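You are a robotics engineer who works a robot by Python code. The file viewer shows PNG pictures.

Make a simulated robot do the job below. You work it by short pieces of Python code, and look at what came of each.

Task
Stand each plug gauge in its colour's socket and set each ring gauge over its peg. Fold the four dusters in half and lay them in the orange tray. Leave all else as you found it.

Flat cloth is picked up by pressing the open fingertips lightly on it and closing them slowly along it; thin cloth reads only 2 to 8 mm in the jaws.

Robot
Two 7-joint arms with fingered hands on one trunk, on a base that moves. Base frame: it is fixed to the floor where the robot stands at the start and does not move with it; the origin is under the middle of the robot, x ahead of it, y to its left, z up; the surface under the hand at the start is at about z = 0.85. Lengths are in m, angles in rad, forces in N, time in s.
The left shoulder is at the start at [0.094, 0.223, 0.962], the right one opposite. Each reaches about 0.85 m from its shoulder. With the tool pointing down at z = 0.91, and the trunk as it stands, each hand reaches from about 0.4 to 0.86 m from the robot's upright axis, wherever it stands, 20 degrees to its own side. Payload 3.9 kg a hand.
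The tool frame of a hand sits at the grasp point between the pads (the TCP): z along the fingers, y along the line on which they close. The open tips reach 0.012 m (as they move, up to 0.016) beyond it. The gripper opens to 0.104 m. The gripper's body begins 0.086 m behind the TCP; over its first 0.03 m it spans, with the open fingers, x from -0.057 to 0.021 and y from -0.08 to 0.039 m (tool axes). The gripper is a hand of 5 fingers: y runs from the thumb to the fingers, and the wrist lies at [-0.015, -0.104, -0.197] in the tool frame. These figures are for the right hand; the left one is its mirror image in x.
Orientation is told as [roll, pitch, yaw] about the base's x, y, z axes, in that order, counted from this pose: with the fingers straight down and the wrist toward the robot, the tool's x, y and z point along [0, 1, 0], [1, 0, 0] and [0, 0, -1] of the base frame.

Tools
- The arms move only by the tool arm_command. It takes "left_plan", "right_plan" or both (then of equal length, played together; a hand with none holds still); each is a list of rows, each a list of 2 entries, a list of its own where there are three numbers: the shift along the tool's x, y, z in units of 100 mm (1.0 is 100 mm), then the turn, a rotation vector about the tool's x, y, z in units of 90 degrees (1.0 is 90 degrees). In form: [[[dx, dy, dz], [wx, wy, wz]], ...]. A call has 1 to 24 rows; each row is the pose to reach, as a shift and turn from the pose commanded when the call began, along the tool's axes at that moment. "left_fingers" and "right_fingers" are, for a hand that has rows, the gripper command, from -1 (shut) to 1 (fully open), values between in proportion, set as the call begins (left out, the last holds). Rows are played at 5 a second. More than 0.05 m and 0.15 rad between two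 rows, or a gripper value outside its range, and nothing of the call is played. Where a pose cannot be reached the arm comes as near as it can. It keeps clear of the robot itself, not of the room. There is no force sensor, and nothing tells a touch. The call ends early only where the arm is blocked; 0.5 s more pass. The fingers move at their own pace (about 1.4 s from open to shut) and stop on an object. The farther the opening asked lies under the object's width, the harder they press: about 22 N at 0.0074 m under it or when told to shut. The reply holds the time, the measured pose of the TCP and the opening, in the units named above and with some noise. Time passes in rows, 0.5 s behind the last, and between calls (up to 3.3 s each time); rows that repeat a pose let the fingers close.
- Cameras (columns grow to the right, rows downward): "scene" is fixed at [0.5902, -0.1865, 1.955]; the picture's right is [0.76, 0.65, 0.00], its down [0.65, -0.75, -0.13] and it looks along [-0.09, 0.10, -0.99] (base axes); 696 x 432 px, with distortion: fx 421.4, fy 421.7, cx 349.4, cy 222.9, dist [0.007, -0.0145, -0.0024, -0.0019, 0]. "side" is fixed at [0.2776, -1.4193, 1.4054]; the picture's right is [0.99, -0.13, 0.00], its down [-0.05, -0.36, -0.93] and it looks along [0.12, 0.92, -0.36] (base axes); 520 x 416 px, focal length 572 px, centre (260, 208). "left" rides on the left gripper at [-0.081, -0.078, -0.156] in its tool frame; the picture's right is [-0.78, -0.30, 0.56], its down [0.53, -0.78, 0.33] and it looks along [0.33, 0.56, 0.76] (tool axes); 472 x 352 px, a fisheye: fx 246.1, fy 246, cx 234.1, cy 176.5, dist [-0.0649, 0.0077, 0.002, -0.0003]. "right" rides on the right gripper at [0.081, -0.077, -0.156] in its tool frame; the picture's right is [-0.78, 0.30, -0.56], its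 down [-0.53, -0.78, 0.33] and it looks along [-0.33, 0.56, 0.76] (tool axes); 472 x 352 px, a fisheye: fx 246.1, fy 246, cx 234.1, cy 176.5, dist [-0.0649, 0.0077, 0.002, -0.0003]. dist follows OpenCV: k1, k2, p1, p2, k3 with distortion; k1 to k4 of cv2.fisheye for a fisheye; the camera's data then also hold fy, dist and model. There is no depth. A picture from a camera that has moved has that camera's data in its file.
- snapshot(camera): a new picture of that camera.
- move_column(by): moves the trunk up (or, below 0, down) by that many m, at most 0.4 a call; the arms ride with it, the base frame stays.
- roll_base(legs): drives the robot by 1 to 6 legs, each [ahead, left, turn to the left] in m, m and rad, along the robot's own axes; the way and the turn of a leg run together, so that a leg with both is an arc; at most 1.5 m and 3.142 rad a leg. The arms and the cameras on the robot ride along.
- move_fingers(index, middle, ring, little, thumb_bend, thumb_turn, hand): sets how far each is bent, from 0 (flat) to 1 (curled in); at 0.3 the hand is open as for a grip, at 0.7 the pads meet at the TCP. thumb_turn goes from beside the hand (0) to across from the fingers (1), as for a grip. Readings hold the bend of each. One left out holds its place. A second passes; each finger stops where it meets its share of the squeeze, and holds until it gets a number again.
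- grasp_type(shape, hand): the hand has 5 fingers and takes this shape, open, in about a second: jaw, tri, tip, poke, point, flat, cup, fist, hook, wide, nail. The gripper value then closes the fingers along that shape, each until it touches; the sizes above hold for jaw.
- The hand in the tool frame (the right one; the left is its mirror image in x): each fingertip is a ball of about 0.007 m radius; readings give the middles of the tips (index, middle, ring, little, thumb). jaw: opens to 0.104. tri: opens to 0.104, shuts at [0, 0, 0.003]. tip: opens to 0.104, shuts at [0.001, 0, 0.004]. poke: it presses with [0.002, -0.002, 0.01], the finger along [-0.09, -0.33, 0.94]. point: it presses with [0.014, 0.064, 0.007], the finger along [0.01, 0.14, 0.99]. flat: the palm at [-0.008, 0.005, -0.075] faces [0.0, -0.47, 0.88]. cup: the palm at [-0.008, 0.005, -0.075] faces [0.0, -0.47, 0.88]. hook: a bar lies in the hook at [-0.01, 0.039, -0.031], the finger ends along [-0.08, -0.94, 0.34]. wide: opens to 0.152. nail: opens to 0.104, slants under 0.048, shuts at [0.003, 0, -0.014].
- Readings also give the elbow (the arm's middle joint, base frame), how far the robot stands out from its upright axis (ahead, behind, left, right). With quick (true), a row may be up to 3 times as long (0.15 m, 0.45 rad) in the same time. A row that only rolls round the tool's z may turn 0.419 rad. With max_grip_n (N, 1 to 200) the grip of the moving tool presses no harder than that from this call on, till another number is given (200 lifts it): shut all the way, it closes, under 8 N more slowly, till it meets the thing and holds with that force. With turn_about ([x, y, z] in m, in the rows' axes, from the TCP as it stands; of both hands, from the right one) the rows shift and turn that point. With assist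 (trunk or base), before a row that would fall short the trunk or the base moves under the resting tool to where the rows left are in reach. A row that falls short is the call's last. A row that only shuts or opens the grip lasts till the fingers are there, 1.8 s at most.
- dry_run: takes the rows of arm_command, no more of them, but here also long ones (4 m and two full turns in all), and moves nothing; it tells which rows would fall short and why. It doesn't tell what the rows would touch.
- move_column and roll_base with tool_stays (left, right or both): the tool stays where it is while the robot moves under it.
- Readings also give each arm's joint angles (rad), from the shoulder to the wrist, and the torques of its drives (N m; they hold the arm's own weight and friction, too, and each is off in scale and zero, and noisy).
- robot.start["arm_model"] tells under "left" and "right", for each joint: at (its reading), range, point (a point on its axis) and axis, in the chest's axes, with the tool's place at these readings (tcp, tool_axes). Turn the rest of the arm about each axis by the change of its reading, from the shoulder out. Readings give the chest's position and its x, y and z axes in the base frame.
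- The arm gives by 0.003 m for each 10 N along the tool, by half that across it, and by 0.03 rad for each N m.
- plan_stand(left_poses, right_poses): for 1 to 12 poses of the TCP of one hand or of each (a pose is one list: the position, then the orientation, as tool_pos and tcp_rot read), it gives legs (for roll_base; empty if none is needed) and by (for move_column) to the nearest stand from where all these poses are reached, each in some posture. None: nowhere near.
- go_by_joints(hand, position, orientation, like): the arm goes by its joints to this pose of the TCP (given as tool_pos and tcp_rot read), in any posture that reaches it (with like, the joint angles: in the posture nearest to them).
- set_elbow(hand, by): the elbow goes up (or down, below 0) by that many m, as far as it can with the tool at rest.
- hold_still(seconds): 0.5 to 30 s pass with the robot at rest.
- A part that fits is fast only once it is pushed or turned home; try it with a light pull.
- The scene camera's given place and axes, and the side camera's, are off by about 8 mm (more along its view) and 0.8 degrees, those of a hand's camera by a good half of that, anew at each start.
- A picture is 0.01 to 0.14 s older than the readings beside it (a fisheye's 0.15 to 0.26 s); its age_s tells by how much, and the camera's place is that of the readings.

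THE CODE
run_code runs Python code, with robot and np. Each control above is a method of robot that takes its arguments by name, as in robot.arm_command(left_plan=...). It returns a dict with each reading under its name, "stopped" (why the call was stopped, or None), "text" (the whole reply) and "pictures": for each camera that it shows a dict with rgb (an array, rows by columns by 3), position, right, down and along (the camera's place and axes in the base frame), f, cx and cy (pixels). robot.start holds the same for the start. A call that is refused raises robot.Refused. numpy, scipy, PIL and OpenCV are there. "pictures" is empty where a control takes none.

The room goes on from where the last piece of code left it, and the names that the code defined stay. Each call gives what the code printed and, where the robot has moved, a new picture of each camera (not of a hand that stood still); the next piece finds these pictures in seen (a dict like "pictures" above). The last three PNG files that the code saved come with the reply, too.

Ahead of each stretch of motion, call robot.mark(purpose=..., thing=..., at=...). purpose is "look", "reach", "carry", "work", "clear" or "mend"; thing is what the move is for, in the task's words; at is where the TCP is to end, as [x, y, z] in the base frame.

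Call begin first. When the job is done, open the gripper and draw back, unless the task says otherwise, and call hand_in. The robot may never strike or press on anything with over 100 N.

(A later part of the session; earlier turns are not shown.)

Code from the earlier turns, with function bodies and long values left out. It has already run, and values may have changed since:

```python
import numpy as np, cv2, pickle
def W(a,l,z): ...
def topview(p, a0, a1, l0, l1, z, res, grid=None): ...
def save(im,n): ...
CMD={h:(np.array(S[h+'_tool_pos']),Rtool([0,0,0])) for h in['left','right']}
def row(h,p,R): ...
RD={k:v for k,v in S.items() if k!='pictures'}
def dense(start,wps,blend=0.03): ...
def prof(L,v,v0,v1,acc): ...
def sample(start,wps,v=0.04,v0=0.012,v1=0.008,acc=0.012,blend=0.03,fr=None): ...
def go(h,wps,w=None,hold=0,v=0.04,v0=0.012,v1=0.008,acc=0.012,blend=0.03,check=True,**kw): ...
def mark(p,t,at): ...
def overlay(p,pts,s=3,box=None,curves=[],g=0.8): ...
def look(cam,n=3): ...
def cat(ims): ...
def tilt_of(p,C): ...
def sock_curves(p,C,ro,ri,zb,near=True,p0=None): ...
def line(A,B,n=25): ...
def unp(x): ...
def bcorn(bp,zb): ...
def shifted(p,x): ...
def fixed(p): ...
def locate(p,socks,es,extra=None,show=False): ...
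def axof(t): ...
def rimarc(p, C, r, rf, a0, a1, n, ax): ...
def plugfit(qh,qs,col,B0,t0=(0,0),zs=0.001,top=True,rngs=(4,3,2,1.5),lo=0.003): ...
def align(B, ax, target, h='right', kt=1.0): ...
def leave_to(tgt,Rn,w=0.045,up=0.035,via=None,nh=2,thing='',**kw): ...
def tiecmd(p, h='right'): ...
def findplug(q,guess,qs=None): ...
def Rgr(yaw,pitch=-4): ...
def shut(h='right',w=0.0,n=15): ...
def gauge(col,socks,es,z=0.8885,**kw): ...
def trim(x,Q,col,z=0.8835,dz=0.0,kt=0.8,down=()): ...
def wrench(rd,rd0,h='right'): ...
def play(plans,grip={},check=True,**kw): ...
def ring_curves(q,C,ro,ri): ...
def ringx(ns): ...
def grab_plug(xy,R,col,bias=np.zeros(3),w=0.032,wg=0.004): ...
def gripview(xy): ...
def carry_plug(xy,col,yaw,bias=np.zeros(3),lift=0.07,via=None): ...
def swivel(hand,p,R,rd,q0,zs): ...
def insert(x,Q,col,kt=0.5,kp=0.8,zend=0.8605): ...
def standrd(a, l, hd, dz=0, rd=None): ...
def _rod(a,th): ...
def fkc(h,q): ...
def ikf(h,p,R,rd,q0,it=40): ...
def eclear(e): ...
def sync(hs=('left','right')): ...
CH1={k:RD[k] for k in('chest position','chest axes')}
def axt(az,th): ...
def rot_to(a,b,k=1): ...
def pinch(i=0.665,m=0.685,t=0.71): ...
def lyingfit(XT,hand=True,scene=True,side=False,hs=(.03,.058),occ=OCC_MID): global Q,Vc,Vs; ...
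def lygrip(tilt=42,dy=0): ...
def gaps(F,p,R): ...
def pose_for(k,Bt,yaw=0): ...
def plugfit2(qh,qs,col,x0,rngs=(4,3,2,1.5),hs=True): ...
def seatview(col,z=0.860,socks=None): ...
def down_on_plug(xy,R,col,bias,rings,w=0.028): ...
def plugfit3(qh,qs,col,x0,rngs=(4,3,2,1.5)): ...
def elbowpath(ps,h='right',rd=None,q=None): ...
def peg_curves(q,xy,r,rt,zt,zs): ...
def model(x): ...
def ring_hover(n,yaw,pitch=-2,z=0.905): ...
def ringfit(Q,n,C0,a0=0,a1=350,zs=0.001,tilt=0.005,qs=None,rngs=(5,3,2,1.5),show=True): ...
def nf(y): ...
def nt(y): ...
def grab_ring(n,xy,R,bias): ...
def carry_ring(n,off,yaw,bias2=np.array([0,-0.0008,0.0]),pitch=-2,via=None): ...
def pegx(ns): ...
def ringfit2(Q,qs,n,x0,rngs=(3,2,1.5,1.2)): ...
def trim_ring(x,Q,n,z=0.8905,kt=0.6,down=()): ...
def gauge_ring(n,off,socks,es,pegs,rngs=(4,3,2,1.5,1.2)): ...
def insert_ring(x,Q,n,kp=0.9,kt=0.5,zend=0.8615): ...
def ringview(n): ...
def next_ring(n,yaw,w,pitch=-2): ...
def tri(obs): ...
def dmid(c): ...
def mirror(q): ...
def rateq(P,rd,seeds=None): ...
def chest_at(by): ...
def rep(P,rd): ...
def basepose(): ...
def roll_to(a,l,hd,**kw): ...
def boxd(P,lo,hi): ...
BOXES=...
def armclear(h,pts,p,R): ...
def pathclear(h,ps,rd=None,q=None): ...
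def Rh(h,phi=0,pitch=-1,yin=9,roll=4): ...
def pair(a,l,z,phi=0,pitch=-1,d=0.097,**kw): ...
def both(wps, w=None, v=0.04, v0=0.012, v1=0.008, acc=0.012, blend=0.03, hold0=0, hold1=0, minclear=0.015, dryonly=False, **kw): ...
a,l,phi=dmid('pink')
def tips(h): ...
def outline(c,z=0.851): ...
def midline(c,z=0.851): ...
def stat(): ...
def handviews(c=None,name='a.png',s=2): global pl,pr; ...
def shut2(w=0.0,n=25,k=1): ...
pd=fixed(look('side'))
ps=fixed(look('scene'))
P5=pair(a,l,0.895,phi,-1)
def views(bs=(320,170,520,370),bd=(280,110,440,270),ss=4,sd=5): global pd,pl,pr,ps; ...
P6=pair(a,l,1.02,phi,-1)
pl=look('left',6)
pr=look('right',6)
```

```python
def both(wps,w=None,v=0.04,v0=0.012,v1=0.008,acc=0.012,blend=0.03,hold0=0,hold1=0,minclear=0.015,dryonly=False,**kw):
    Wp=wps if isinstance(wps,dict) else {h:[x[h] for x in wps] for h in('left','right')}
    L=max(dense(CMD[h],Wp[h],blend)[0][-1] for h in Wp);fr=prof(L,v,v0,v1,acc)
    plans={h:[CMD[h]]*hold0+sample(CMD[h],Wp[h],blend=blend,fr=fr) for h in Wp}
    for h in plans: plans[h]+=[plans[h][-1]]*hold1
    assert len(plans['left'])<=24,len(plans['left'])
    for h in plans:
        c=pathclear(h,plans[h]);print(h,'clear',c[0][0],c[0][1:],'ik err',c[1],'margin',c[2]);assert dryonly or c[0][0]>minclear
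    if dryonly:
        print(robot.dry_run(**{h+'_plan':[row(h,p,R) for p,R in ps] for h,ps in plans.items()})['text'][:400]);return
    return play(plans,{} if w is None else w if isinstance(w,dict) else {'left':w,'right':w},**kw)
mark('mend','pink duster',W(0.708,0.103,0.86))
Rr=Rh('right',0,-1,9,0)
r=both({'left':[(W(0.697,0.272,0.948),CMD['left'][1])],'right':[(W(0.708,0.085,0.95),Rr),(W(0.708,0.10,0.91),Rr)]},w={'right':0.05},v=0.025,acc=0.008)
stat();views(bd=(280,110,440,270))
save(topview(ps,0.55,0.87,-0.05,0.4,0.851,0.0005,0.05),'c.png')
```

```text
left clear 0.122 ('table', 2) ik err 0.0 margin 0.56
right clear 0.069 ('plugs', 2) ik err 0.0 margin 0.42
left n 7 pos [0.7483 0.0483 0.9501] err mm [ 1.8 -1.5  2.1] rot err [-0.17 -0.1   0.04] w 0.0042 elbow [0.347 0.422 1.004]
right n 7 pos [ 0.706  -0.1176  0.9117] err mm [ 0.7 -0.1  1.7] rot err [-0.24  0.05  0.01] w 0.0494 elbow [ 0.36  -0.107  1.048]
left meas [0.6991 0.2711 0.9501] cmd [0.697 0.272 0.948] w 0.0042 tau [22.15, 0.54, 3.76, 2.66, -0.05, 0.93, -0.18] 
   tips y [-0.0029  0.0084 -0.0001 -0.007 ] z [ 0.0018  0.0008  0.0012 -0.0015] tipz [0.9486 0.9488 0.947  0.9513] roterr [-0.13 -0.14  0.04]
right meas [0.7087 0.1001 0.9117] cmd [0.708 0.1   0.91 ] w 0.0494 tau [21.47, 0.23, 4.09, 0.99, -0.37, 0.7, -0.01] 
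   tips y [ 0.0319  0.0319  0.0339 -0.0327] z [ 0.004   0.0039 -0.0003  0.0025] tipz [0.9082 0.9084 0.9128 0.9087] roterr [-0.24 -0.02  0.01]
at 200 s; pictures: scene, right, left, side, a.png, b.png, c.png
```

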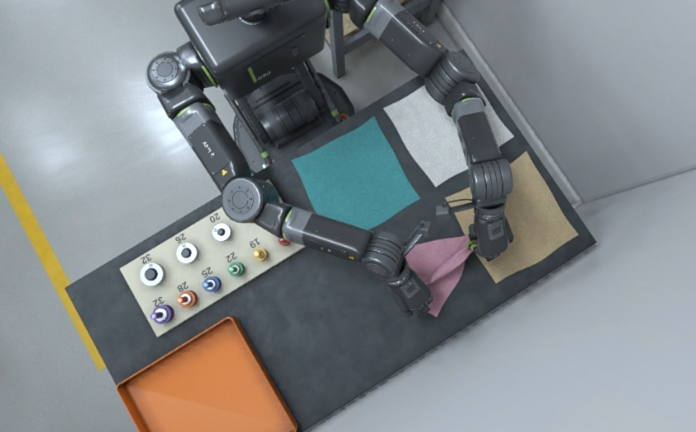

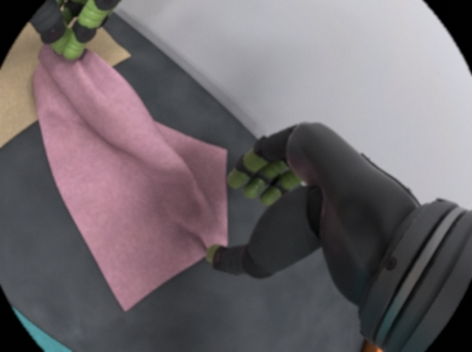

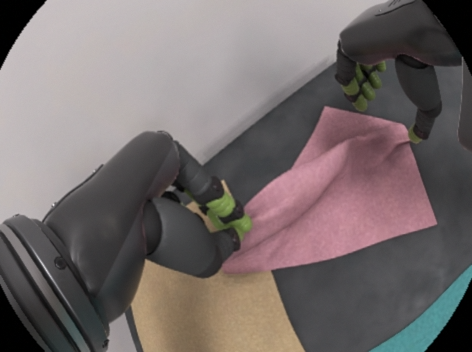

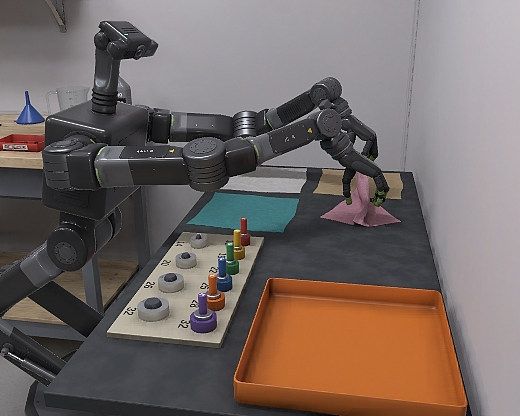

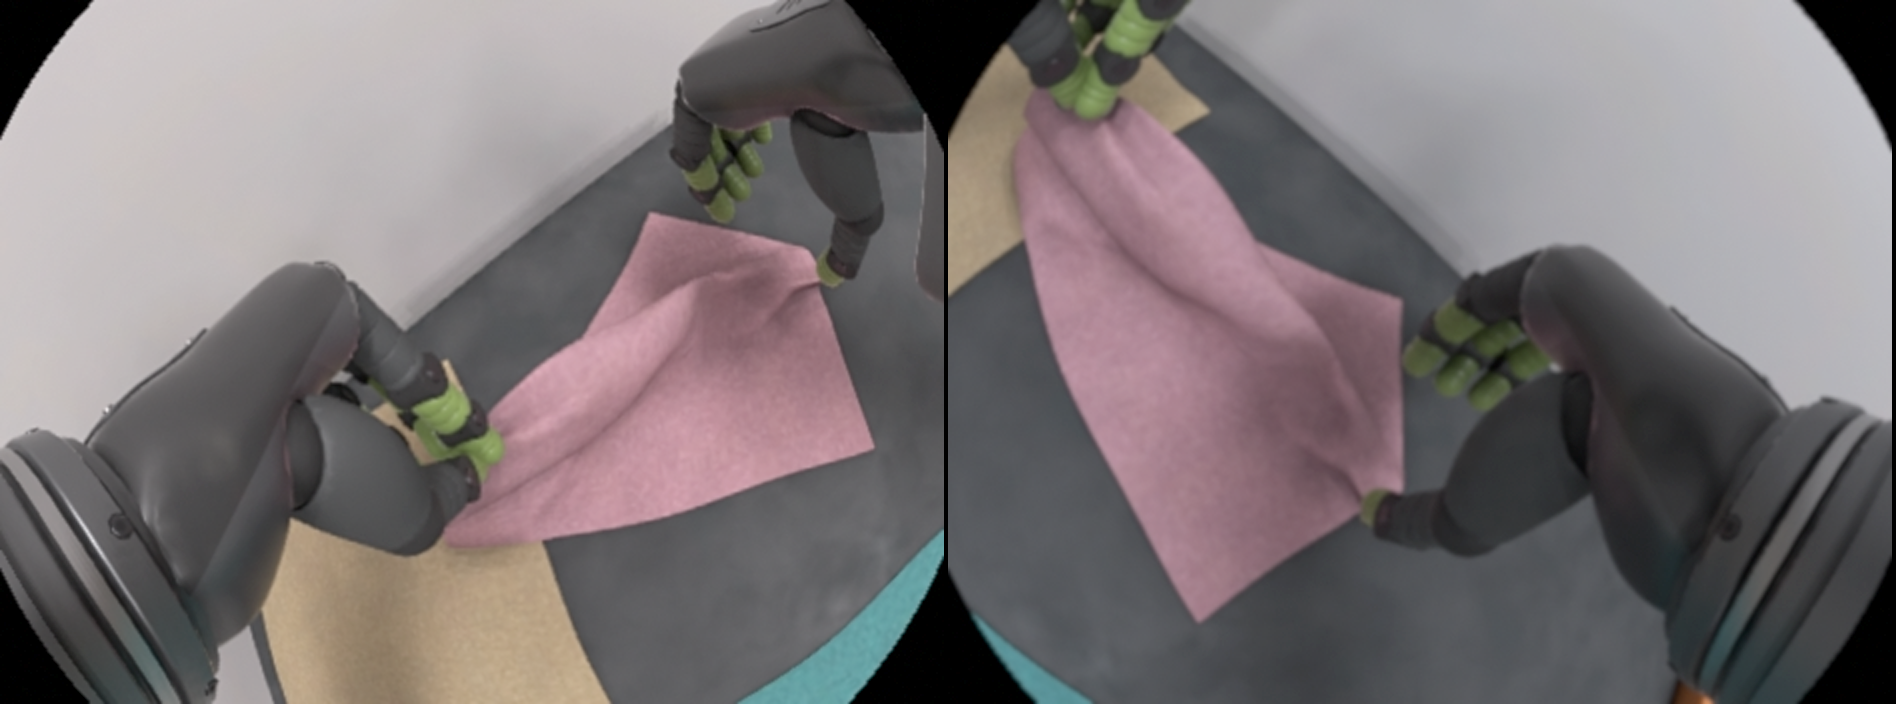

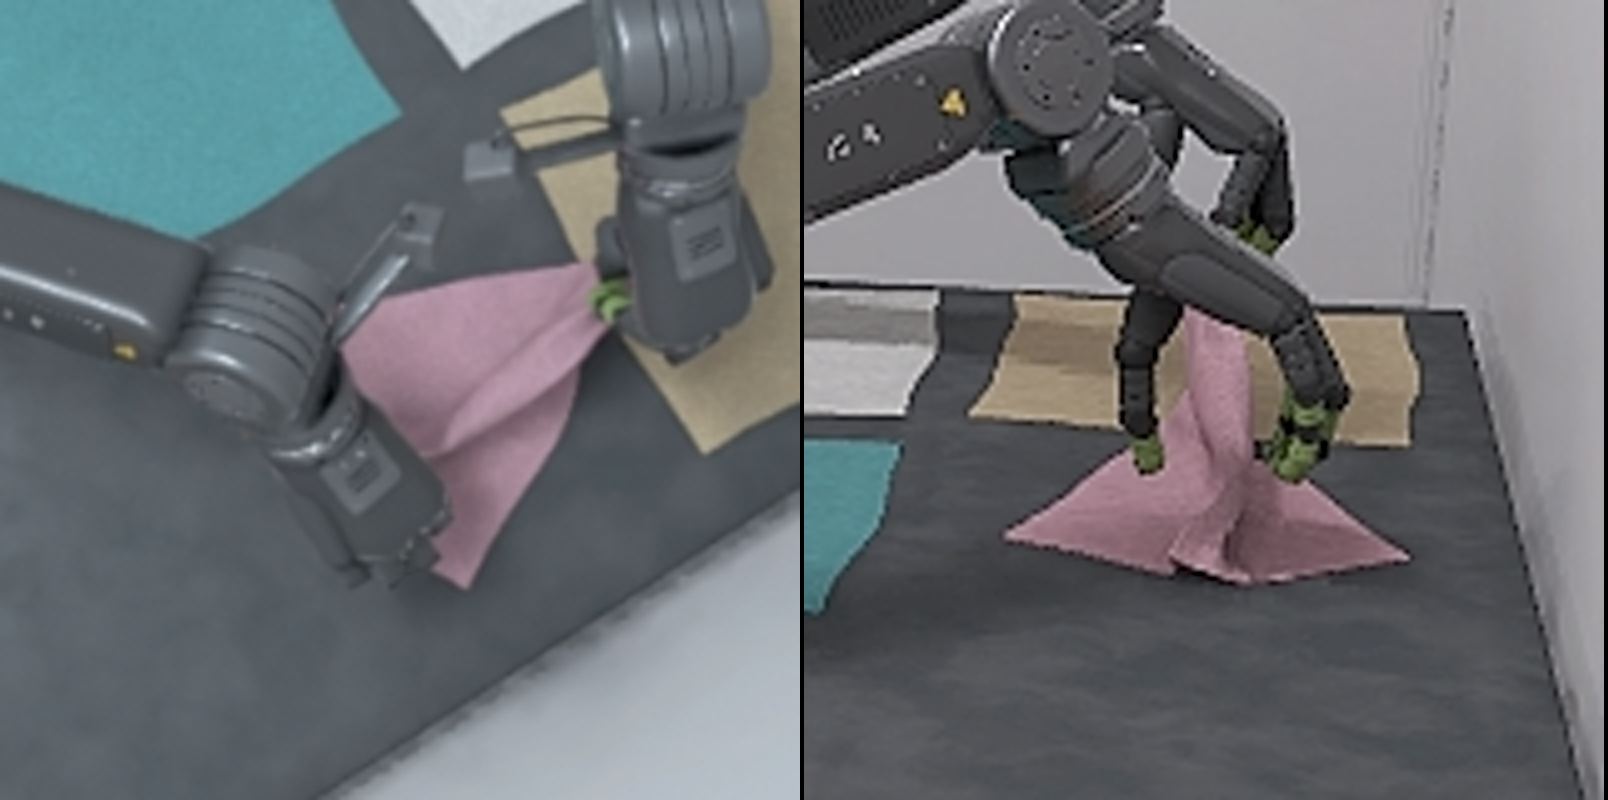

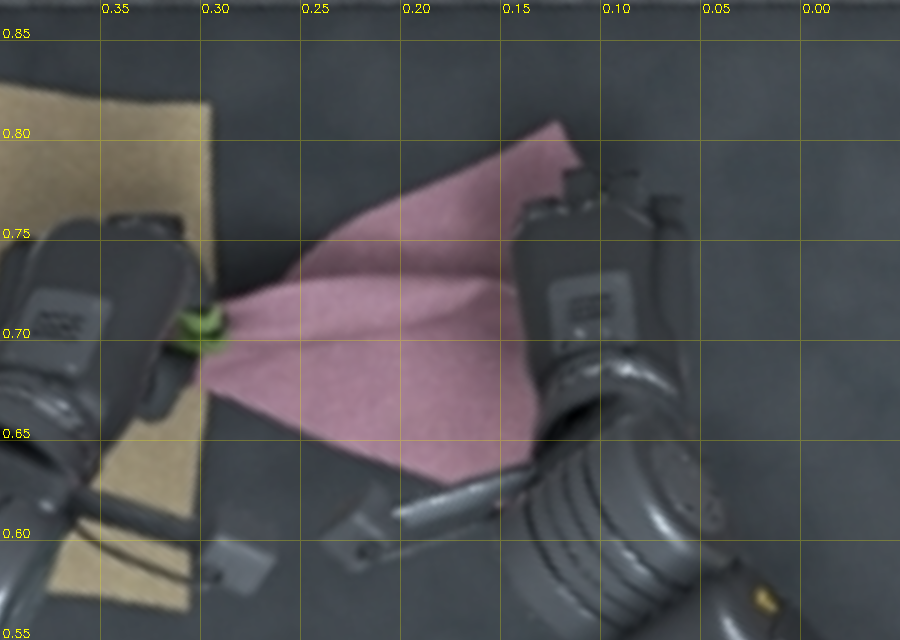

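```python
pg=W(0.707,0.101,0.859);tp=[pg+Rr@np.array(f) for f in np.array(RD['right_fingertips'])[[0,1,2,4]]]
tp0=[np.r_[t[:2],0.851] for t in tp]+[np.r_[pg[:2],0.851]]
save(cat([overlay(tiecmd(pr,'right'),tp0,5,(110,130,270,320),g=0.9),overlay(tiecmd(pl,'left'),tp0,5,(290,80,450,240),g=0.9)]),'a.png')
save(overlay(pd,tp0,10,(310,180,410,235)),'b.png')
```

```text
at 200 s; pictures: a.png, b.png
```

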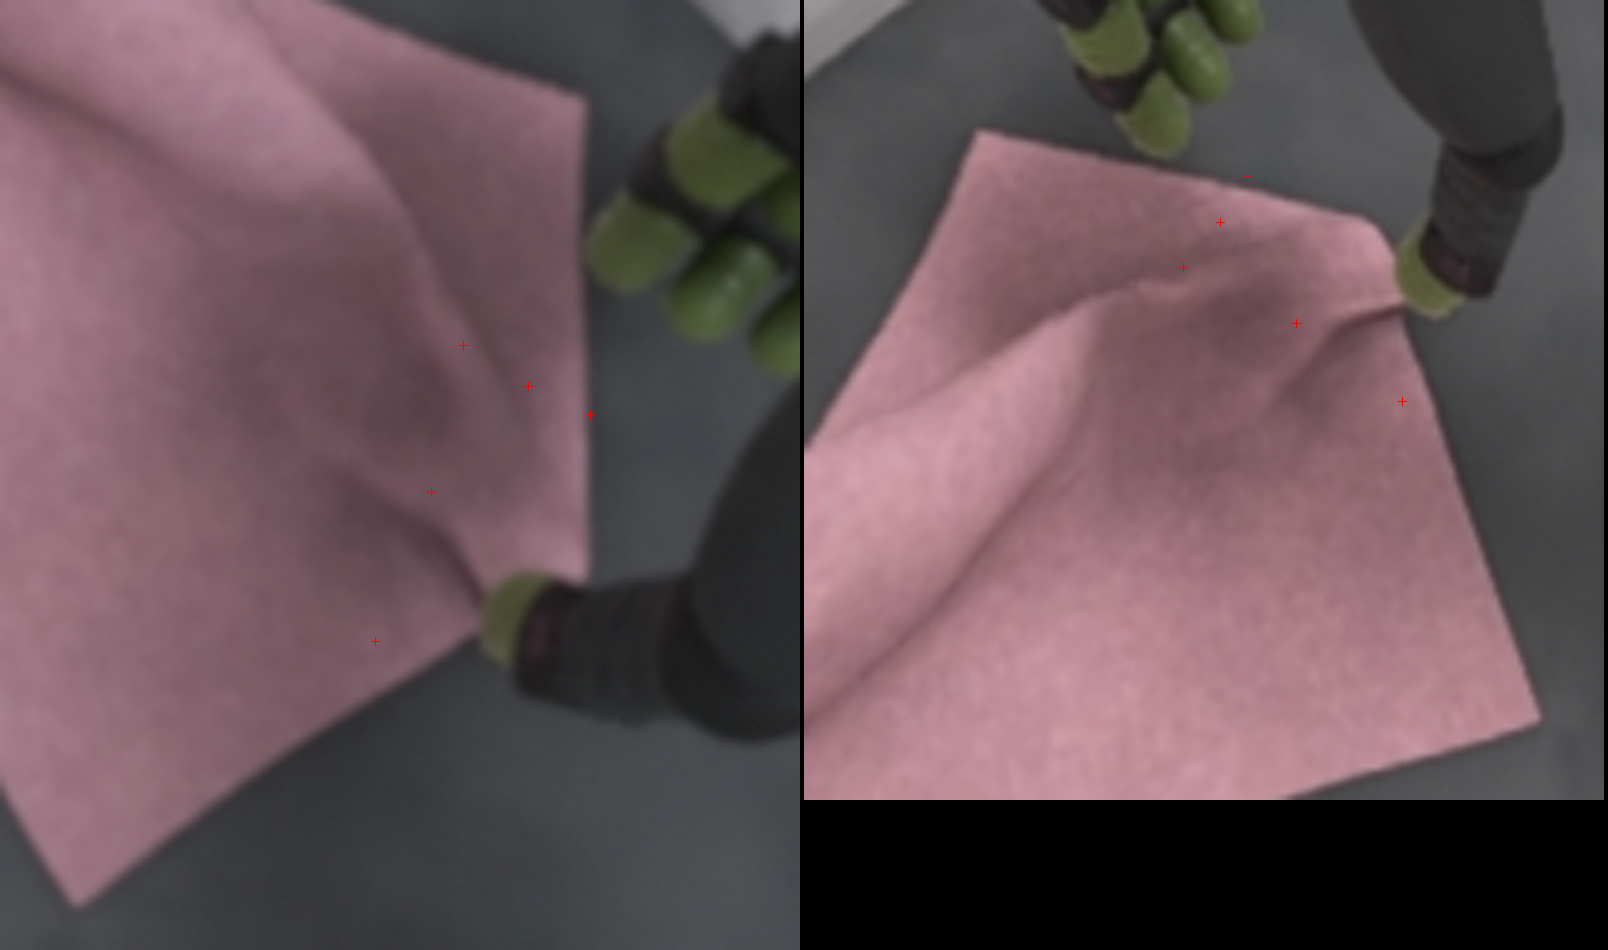

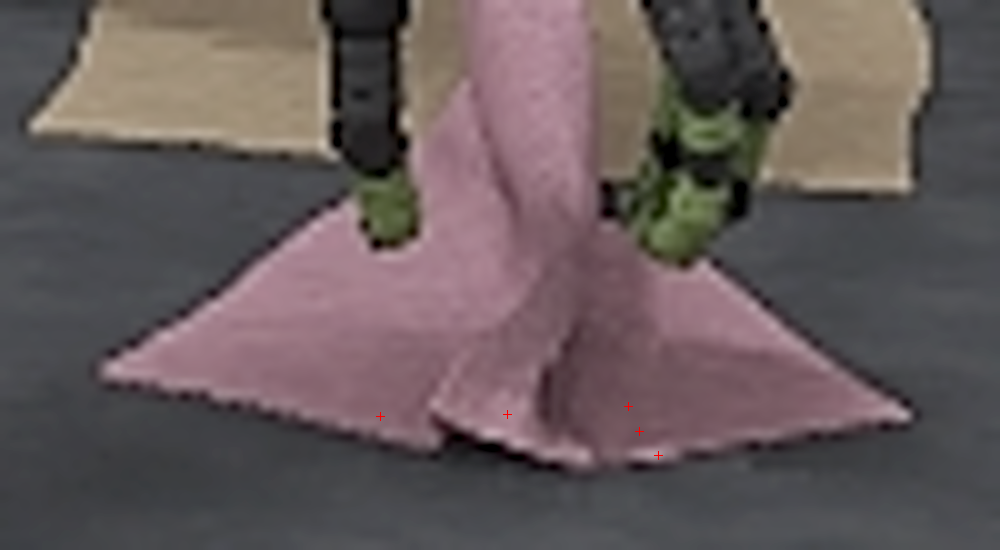

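```python
r=go('right',[(W(0.709,0.105,0.885),Rr),(W(0.709,0.105,0.8595),Rr)],v=0.02,v0=0.01,v1=0.003,acc=0.005)
stat()
r=play({'right':[CMD['right']]*6},{'right':0.0},max_grip_n=16)
stat();print(RD['right_bend'],RD['right_fingertips'])
views(bd=(280,110,440,270))
save(cat([overlay(pr,[],6,(160,150,300,290),g=0.7),overlay(pl,[],6,(320,80,460,220),g=0.7)]),'c.png')
```

```text
right n 5 pos [ 0.7077 -0.1151  0.8635] err mm [-0.1 -2.   4. ] rot err [-0.22  0.16  0.01] w 0.0498 elbow [ 0.361 -0.105  1.025]
left meas [0.6988 0.2714 0.9502] cmd [0.697 0.272 0.948] w 0.0042 tau [22.65, 0.27, 3.68, 2.54, 0.02, 0.95, -0.23] 
   tips y [-0.0029  0.0084 -0.0001 -0.007 ] z [ 0.0018  0.0008  0.0012 -0.0015] tipz [0.9487 0.9489 0.9471 0.9514] roterr [-0.13 -0.14  0.04]
right meas [0.7096 0.103  0.8635] cmd [0.709  0.105  0.8595] w 0.0498 tau [18.95, -0.5, 3.72, 0.6, -0.25, 0.34, -0.03] 
   tips y [ 0.0319  0.0319  0.0339 -0.0327] z [ 0.004   0.0039 -0.0003  0.003 ] tipz [0.8599 0.8602 0.8645 0.86  ] roterr [-0.26  0.09  0.01]
right n 6 pos [ 0.7085 -0.1144  0.8628] err mm [ 0.7 -1.3  3.3] rot err [-0.22  0.16  0.01] w 0.0033 elbow [ 0.361 -0.105  1.025]
left meas [0.6991 0.2714 0.95  ] cmd [0.697 0.272 0.948] w 0.0042 tau [22.79, 0.55, 3.83, 3.01, 0.01, 0.91, -0.25] 
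   tips y [-0.0029  0.0084 -0.0001 -0.007 ] z [ 0.0018  0.0008  0.0012 -0.0015] tipz [0.9485 0.9487 0.9469 0.9512] roterr [-0.13 -0.14  0.04]
right meas [0.7101 0.1039 0.8628] cmd [0.709  0.105  0.8595] w 0.0033 tau [20.23, 0.17, 3.91, 1.01, -0.46, 0.54, 0.02] 
   tips y [-0.003  -0.0006  0.0007 -0.0174] z [0.0019 0.0022 0.0004 0.0018] tipz [0.8608 0.8607 0.8626 0.8607] roterr [-0.26  0.09  0.01]
[0.72, 0.72, 0.72, 0.72, 0.62, 1.0] [[0.0068, -0.003, 0.0019], [-0.011, -0.0006, 0.0022], [-0.0268, 0.0007, 0.0004], [-0.0423, 0.0015, -0.0123], [0.0004, -0.0174, 0.0018]]
at 204 s; pictures: scene, right, side, a.png, b.png, c.png
```

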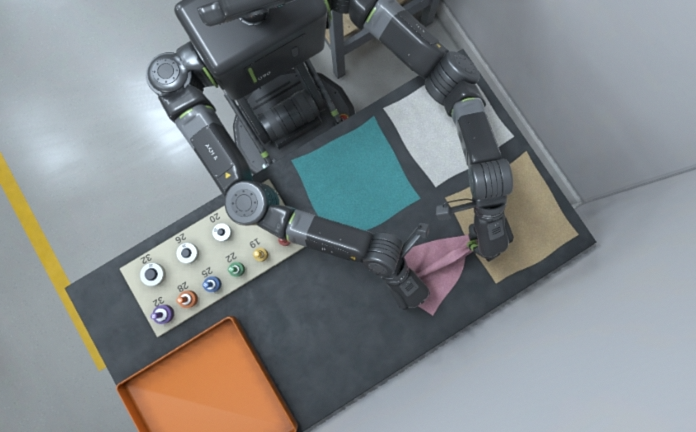

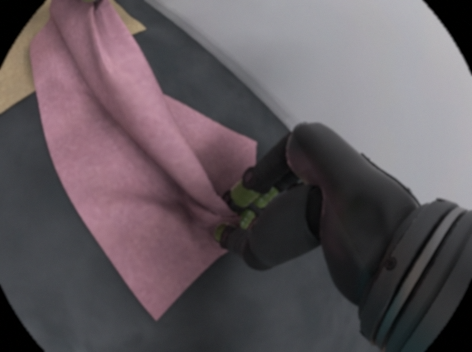

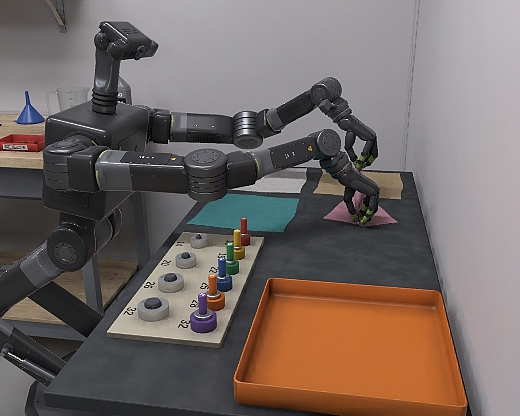

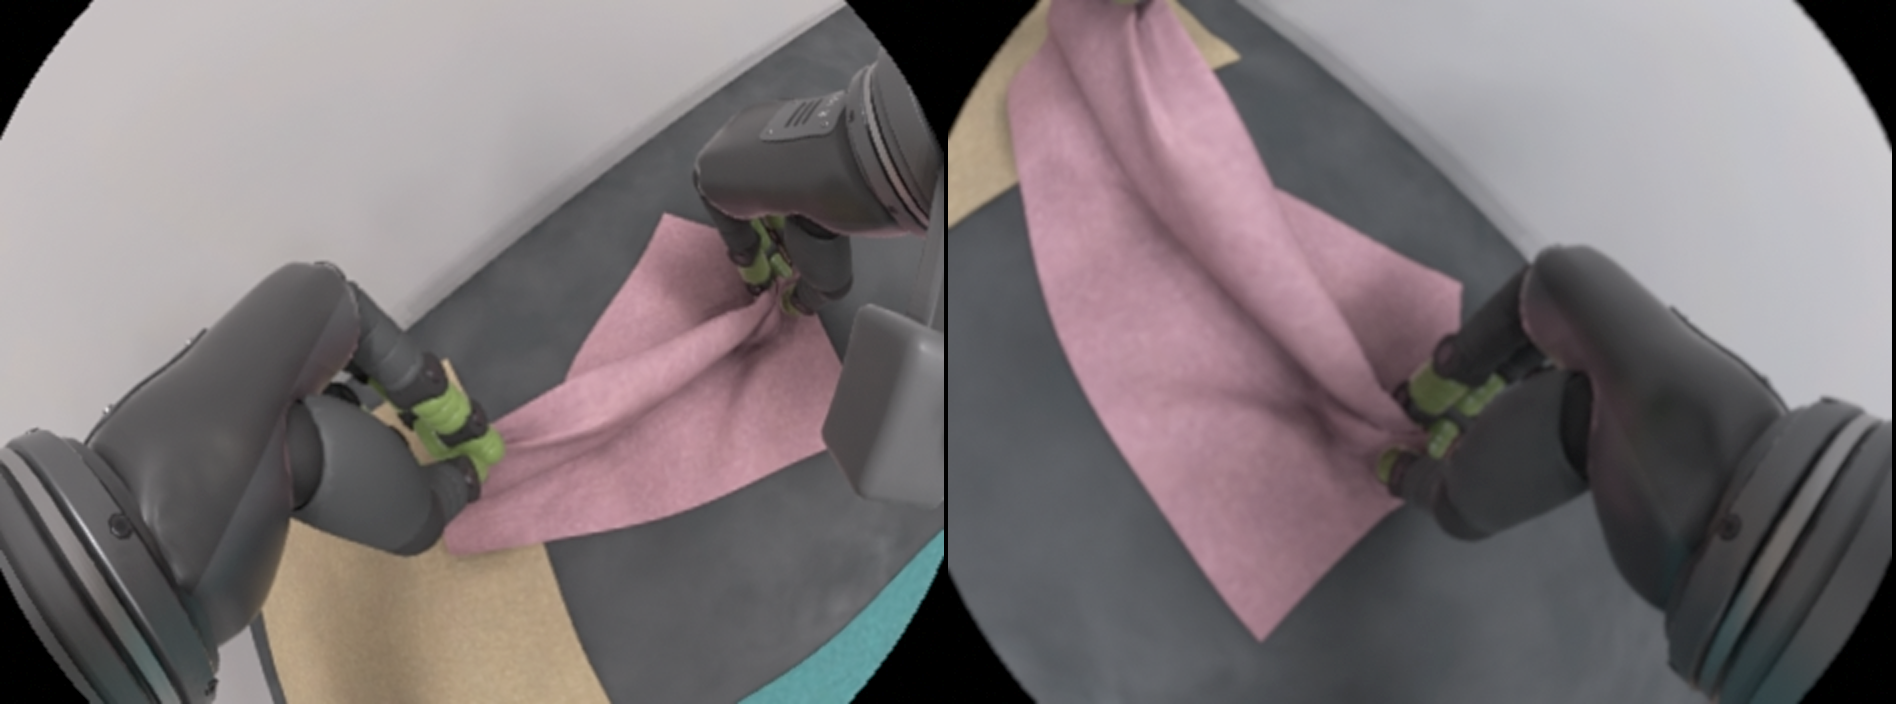

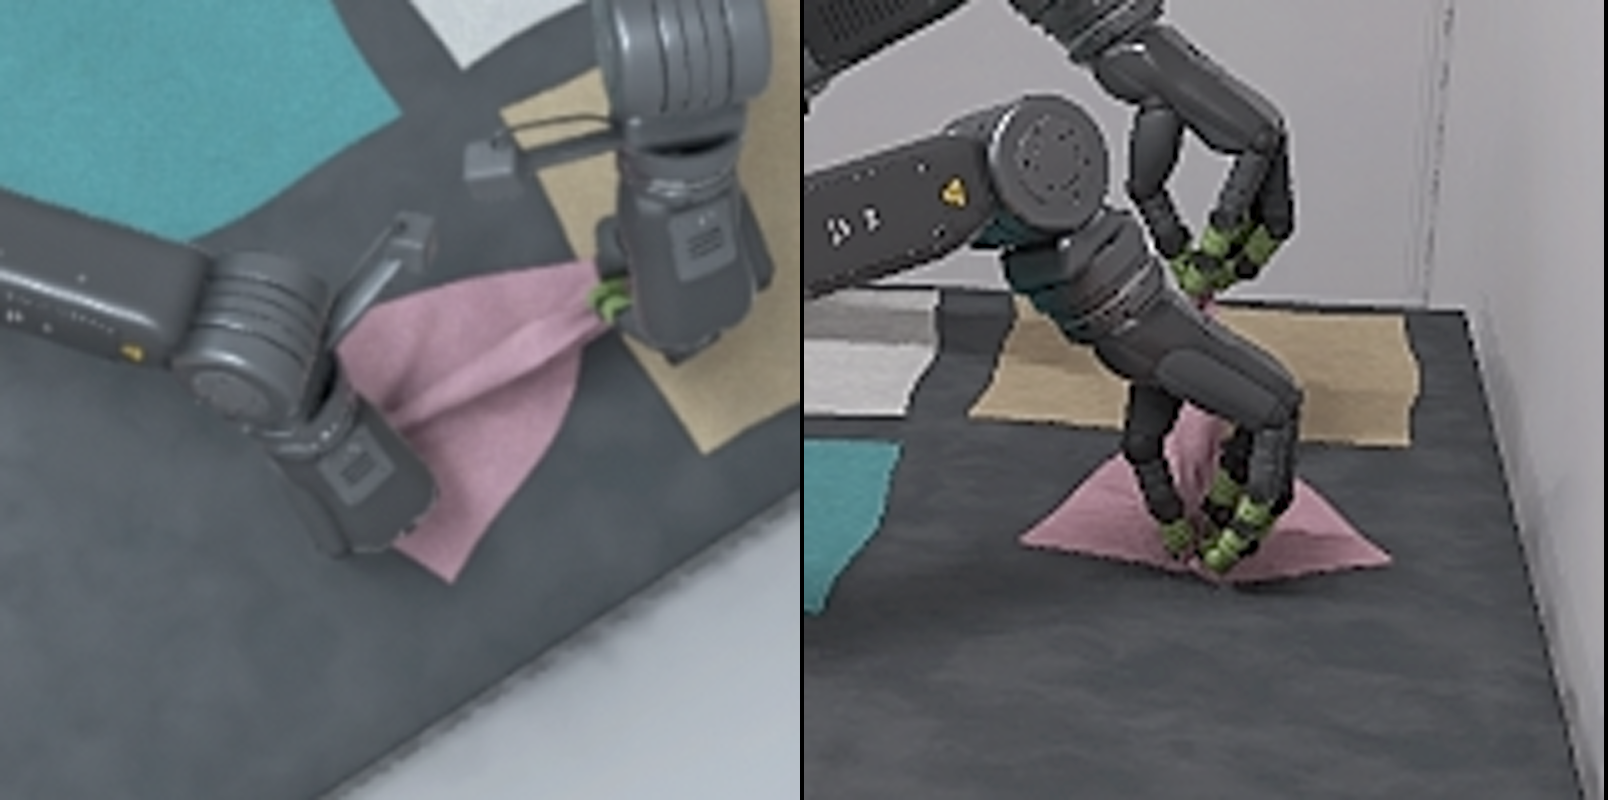

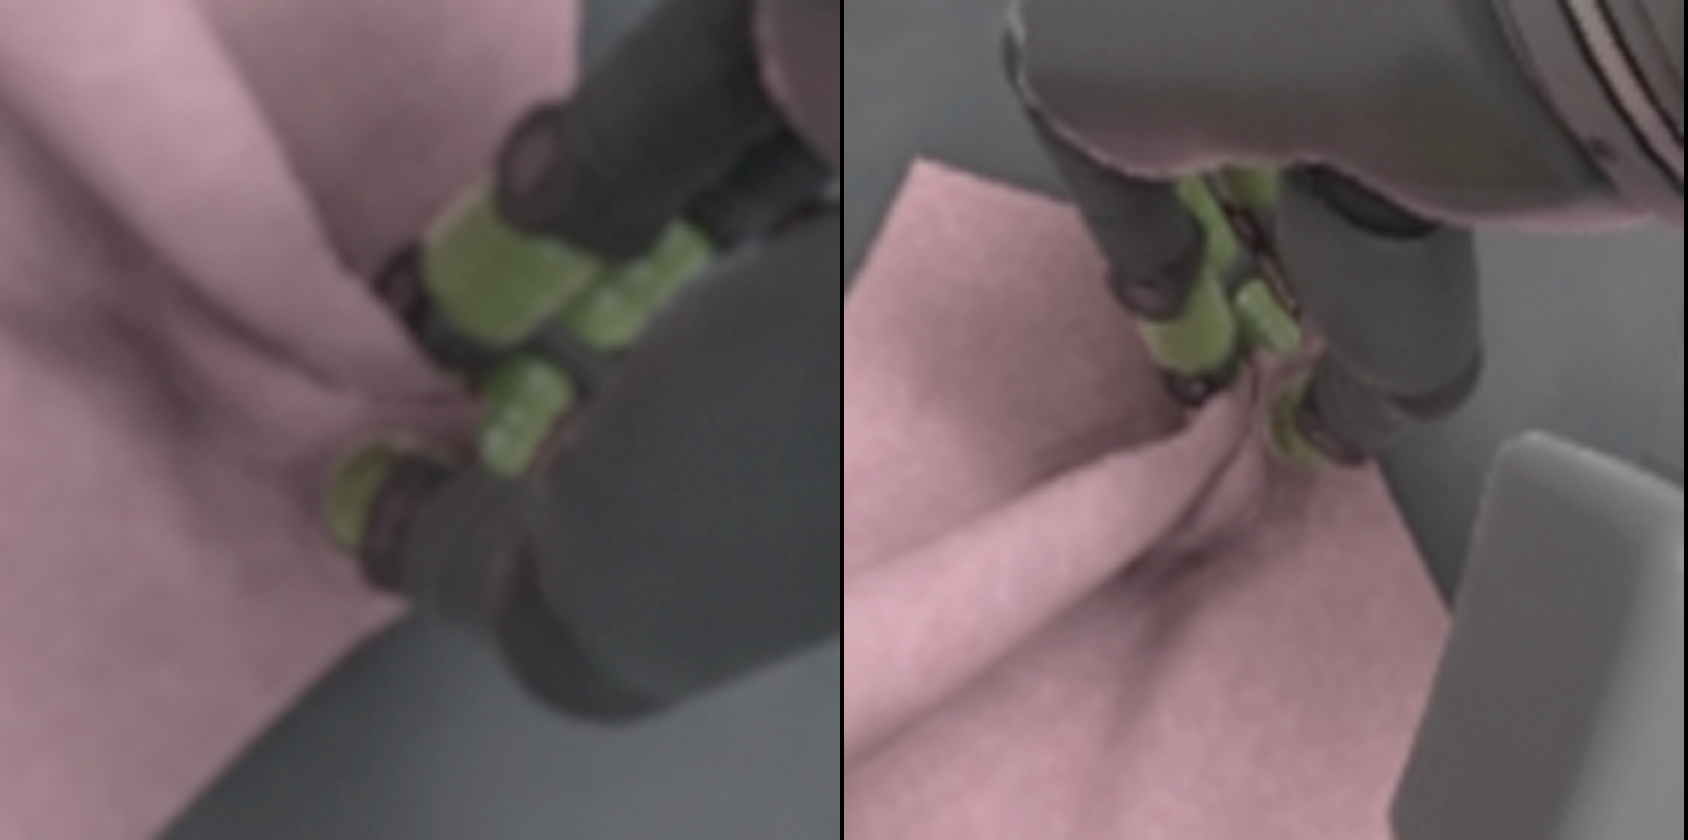

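```python
mark('work','pink duster',W(0.706,0.05,1.02))
Rr4=Rh('right',0,-1,9,4);Rl=CMD['left'][1]
WP={'right':[(W(0.708,0.092,0.90),Rr),(W(0.707,0.078,0.955),Rr4),(W(0.706,0.06,1.02),Rr4)],'left':[(W(0.697,0.272,0.955),Rl),(W(0.697,0.264,0.975),Rl),(W(0.697,0.248,1.02),Rl)]}
pl_={h:sample(CMD[h],WP[h],fr=prof(0.17,0.02,0.004,0.008,0.004)) for h in WP}
print([round(float(np.linalg.norm(x[0]-y[0])),3) for x,y in zip(pl_['left'],pl_['right'])])
# keep the hands' distance steady: slide the left hand along the line between them
for i,(x,y) in enumerate(zip(pl_['left'],pl_['right'])):
    d=x[0]-y[0];n=np.linalg.norm(d);pl_['left'][i]=(y[0]+d/n*min(n,0.189),x[1])
r=play(pl_)
stat();views(bd=(280,90,440,250))
```

```text
[0.189, 0.189, 0.189, 0.188, 0.186, 0.185, 0.184, 0.184, 0.185, 0.186, 0.187, 0.188]
right n 12 pos [ 0.6913 -0.1569  1.0215] err mm [-0.1 -1.8  1.5] rot err [-0.45  0.14  0.01] w 0.0001 elbow [ 0.353 -0.118  1.109]
left n 12 pos [0.7385 0.0276 1.0217] err mm [-0.8  0.7  1.7] rot err [-0.17 -0.1   0.04] w 0.0042 elbow [0.354 0.395 1.055]
left meas [0.696  0.2484 1.0217] cmd [0.697 0.248 1.02 ] w 0.0042 tau [21.92, 2.04, 3.45, 2.87, -0.26, 0.67, -0.33] 
   tips y [-0.0029  0.0084 -0.0001 -0.007 ] z [ 0.0018  0.0008  0.0012 -0.0015] tipz [1.0202 1.0204 1.0186 1.0229] roterr [-0.13 -0.14  0.04]
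right meas [0.7065 0.0582 1.0215] cmd [0.706 0.06  1.02 ] w 0.0001 tau [20.88, 1.54, 3.47, 0.42, -0.55, 0.63, -0.05] 
   tips y [-0.0028 -0.0002  0.0007 -0.0135] z [0.0022 0.004  0.0004 0.0021] tipz [1.0194 1.0169 1.0195 1.019 ] roterr [-0.47 -0.    0.01]
at 208 s; pictures: scene, right, left, side, a.png, b.png
```

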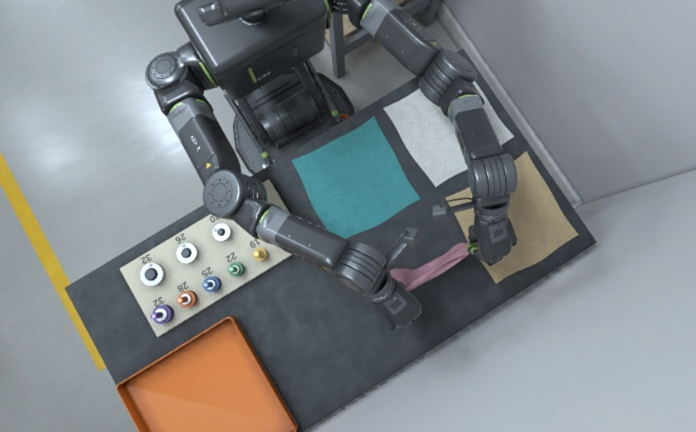

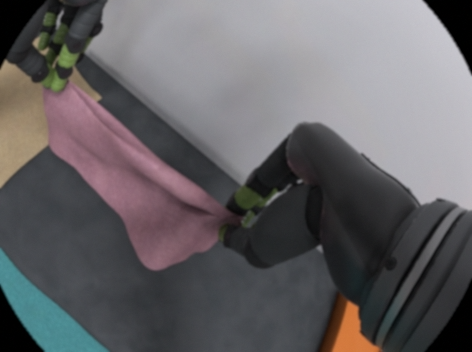

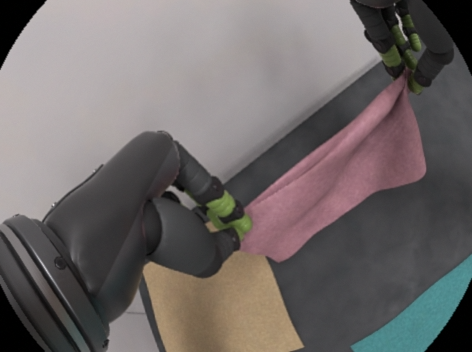

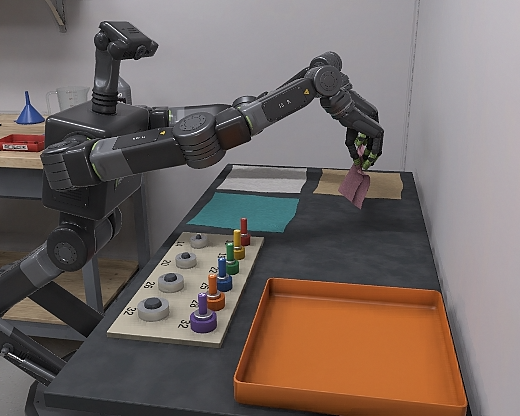

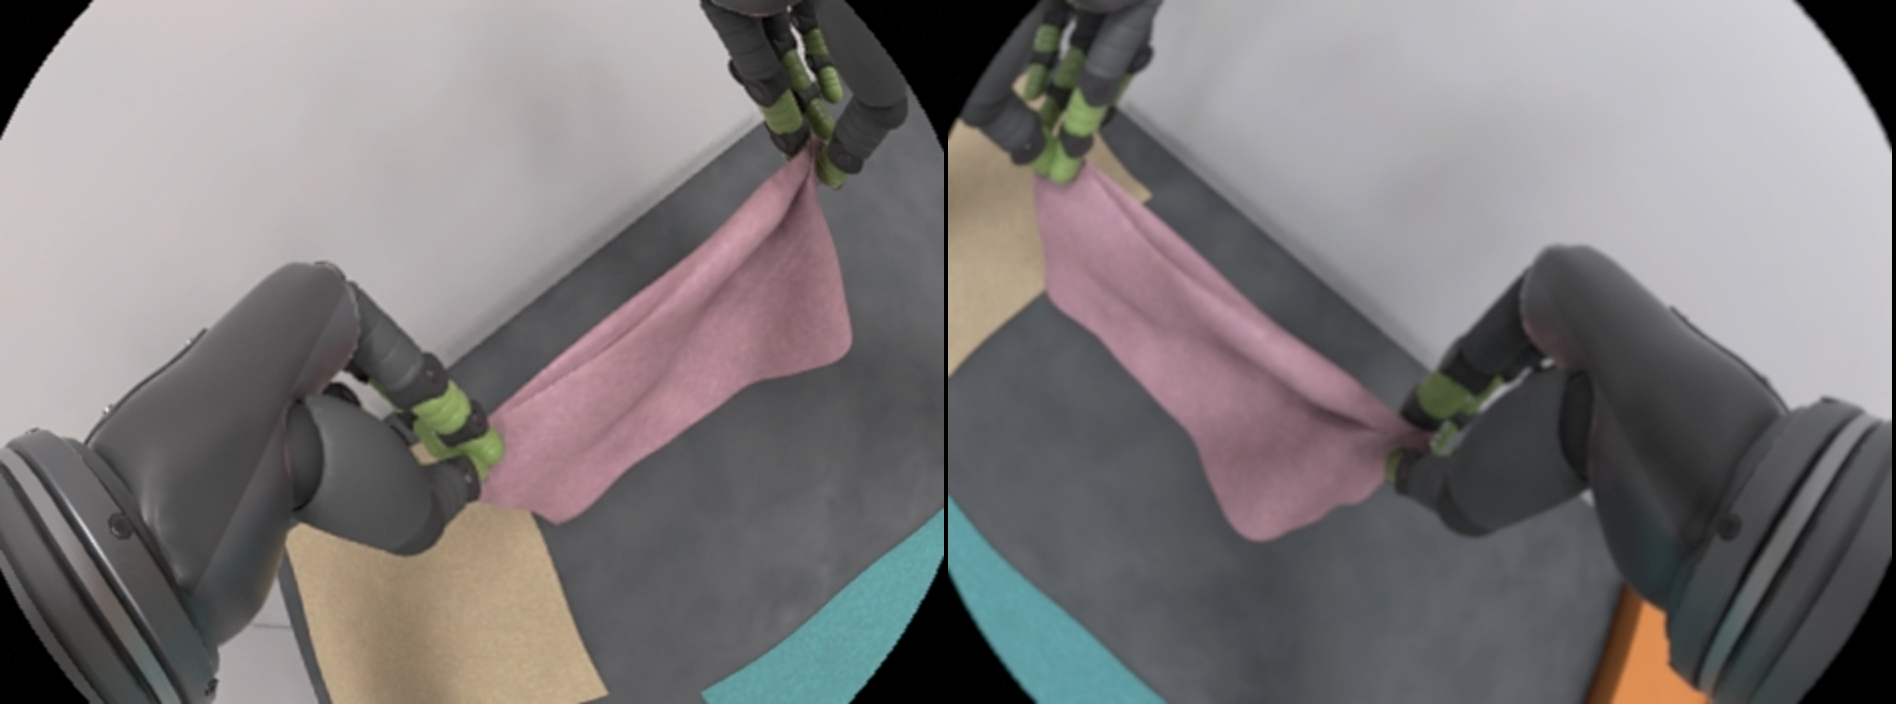

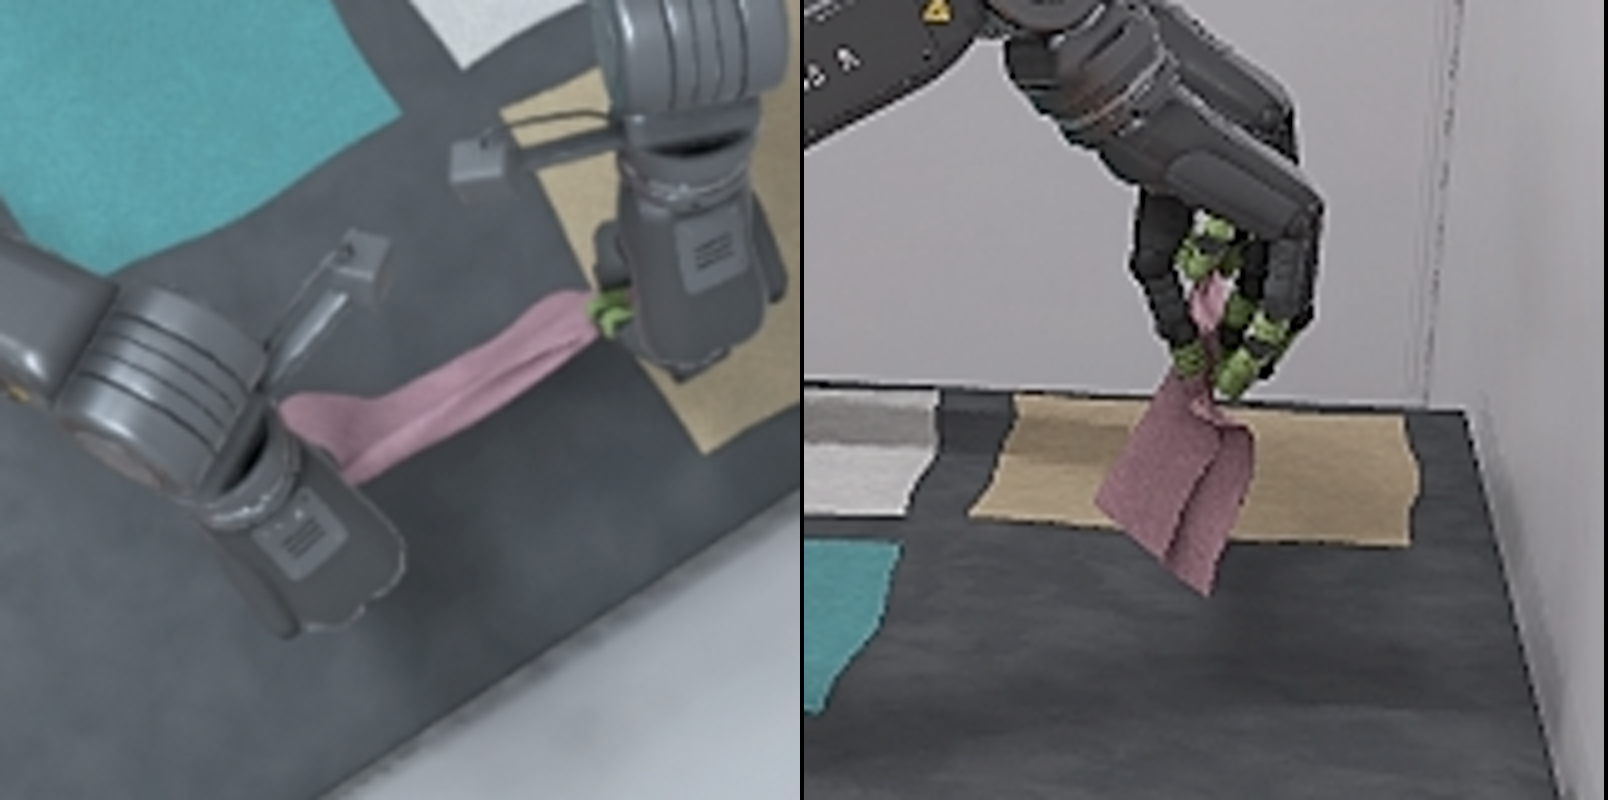

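```python
def laypath(af,l=-0.466,d=0.094,pit=(-20,-14),zf=0.853,L=0.115):
    # af: where the fold is to end
    return [pair(af+0.10,l,zf+L+0.045,0,pit[0],d),pair(af+0.108,l,zf+L-0.005,0,pit[0],d),pair(af+0.055,l,zf+0.06,0,(pit[0]+pit[1])/2,d),pair(af+0.005,l,zf+0.02,0,pit[1],d)]
for st in [(0,-0.25,-35),(0,-0.3,-30),(0,-0.35,-25),(0,-0.4,-22),(0,-0.45,-18),(-0.02,-0.35,-25),(0.02,-0.35,-25)]:
    rd=standrd(*st,rd=CH1);out=[]
    for af,pit in((0.70,(-20,-14)),(0.565,(-10,-10))):
        P=laypath(af,pit=pit)
        for h in('left','right'):
            c=pathclear(h,[x[h] for x in P],rd,np.array(RD[h+'_joint angles']));out.append('%s c%.3f %s e%.3f m%.2f'%(h[0],c[0][0],c[0][1],c[1],c[2]))
    print(st,' | '.join(out))
print(BOXES)
```

```text
(0, -0.25, -35) l c-0.009 plugs e0.000 m0.56 | r c0.051 wall e1.162 m0.00 | l c0.031 plugs e0.000 m0.41 | r c0.071 table e0.000 m0.75
(0, -0.3, -30) l c-0.015 plugs e0.000 m0.55 | r c0.051 wall e0.014 m0.21 | l c0.031 plugs e0.000 m0.44 | r c0.071 table e0.000 m0.74
(0, -0.35, -25) l c-0.015 plugs e0.000 m0.53 | r c0.051 wall e0.000 m0.48 | l c0.031 plugs e0.000 m0.48 | r c0.071 table e0.000 m0.64
(0, -0.4, -22) l c-0.009 plugs e0.000 m0.56 | r c0.051 wall e0.000 m0.58 | l c0.031 plugs e0.000 m0.51 | r c0.071 table e0.000 m0.59
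(0, -0.45, -18) l c0.005 board e0.000 m0.55 | r c0.051 wall e0.000 m0.63 | l c0.031 plugs e0.000 m0.54 | r c0.071 table e0.000 m0.55
(-0.02, -0.35, -25) l c-0.007 plugs e0.000 m0.46 | r c0.051 wall e0.009 m0.16 | l c0.031 plugs e0.000 m0.52 | r c0.071 table e0.000 m0.72
(0.02, -0.35, -25) l c-0.016 plugs e0.000 m0.59 | r c0.051 wall e0.000 m0.64 | l c0.031 plugs e0.000 m0.45 | r c0.071 table e0.000 m0.55
{'table': ((0.25, -0.63, 0.8), (0.87, 0.57, 0.85)), 'board': ((0.285, -0.5, 0.85), (0.485, -0.055, 0.888)), 'plugs': ((0.434, -0.465, 0.85), (0.455, -0.093, 0.923)), 'wall': ((0.873, -2, 0), (1.5, 2, 3)), 'lwall': ((-2, 1.0, 0), (2, 2, 3)), 'bench': ((-1.5, 0.39, 0.6), (-0.19, 1, 1.02))}
at 208 s; pictures: none, as the robot has not moved
```

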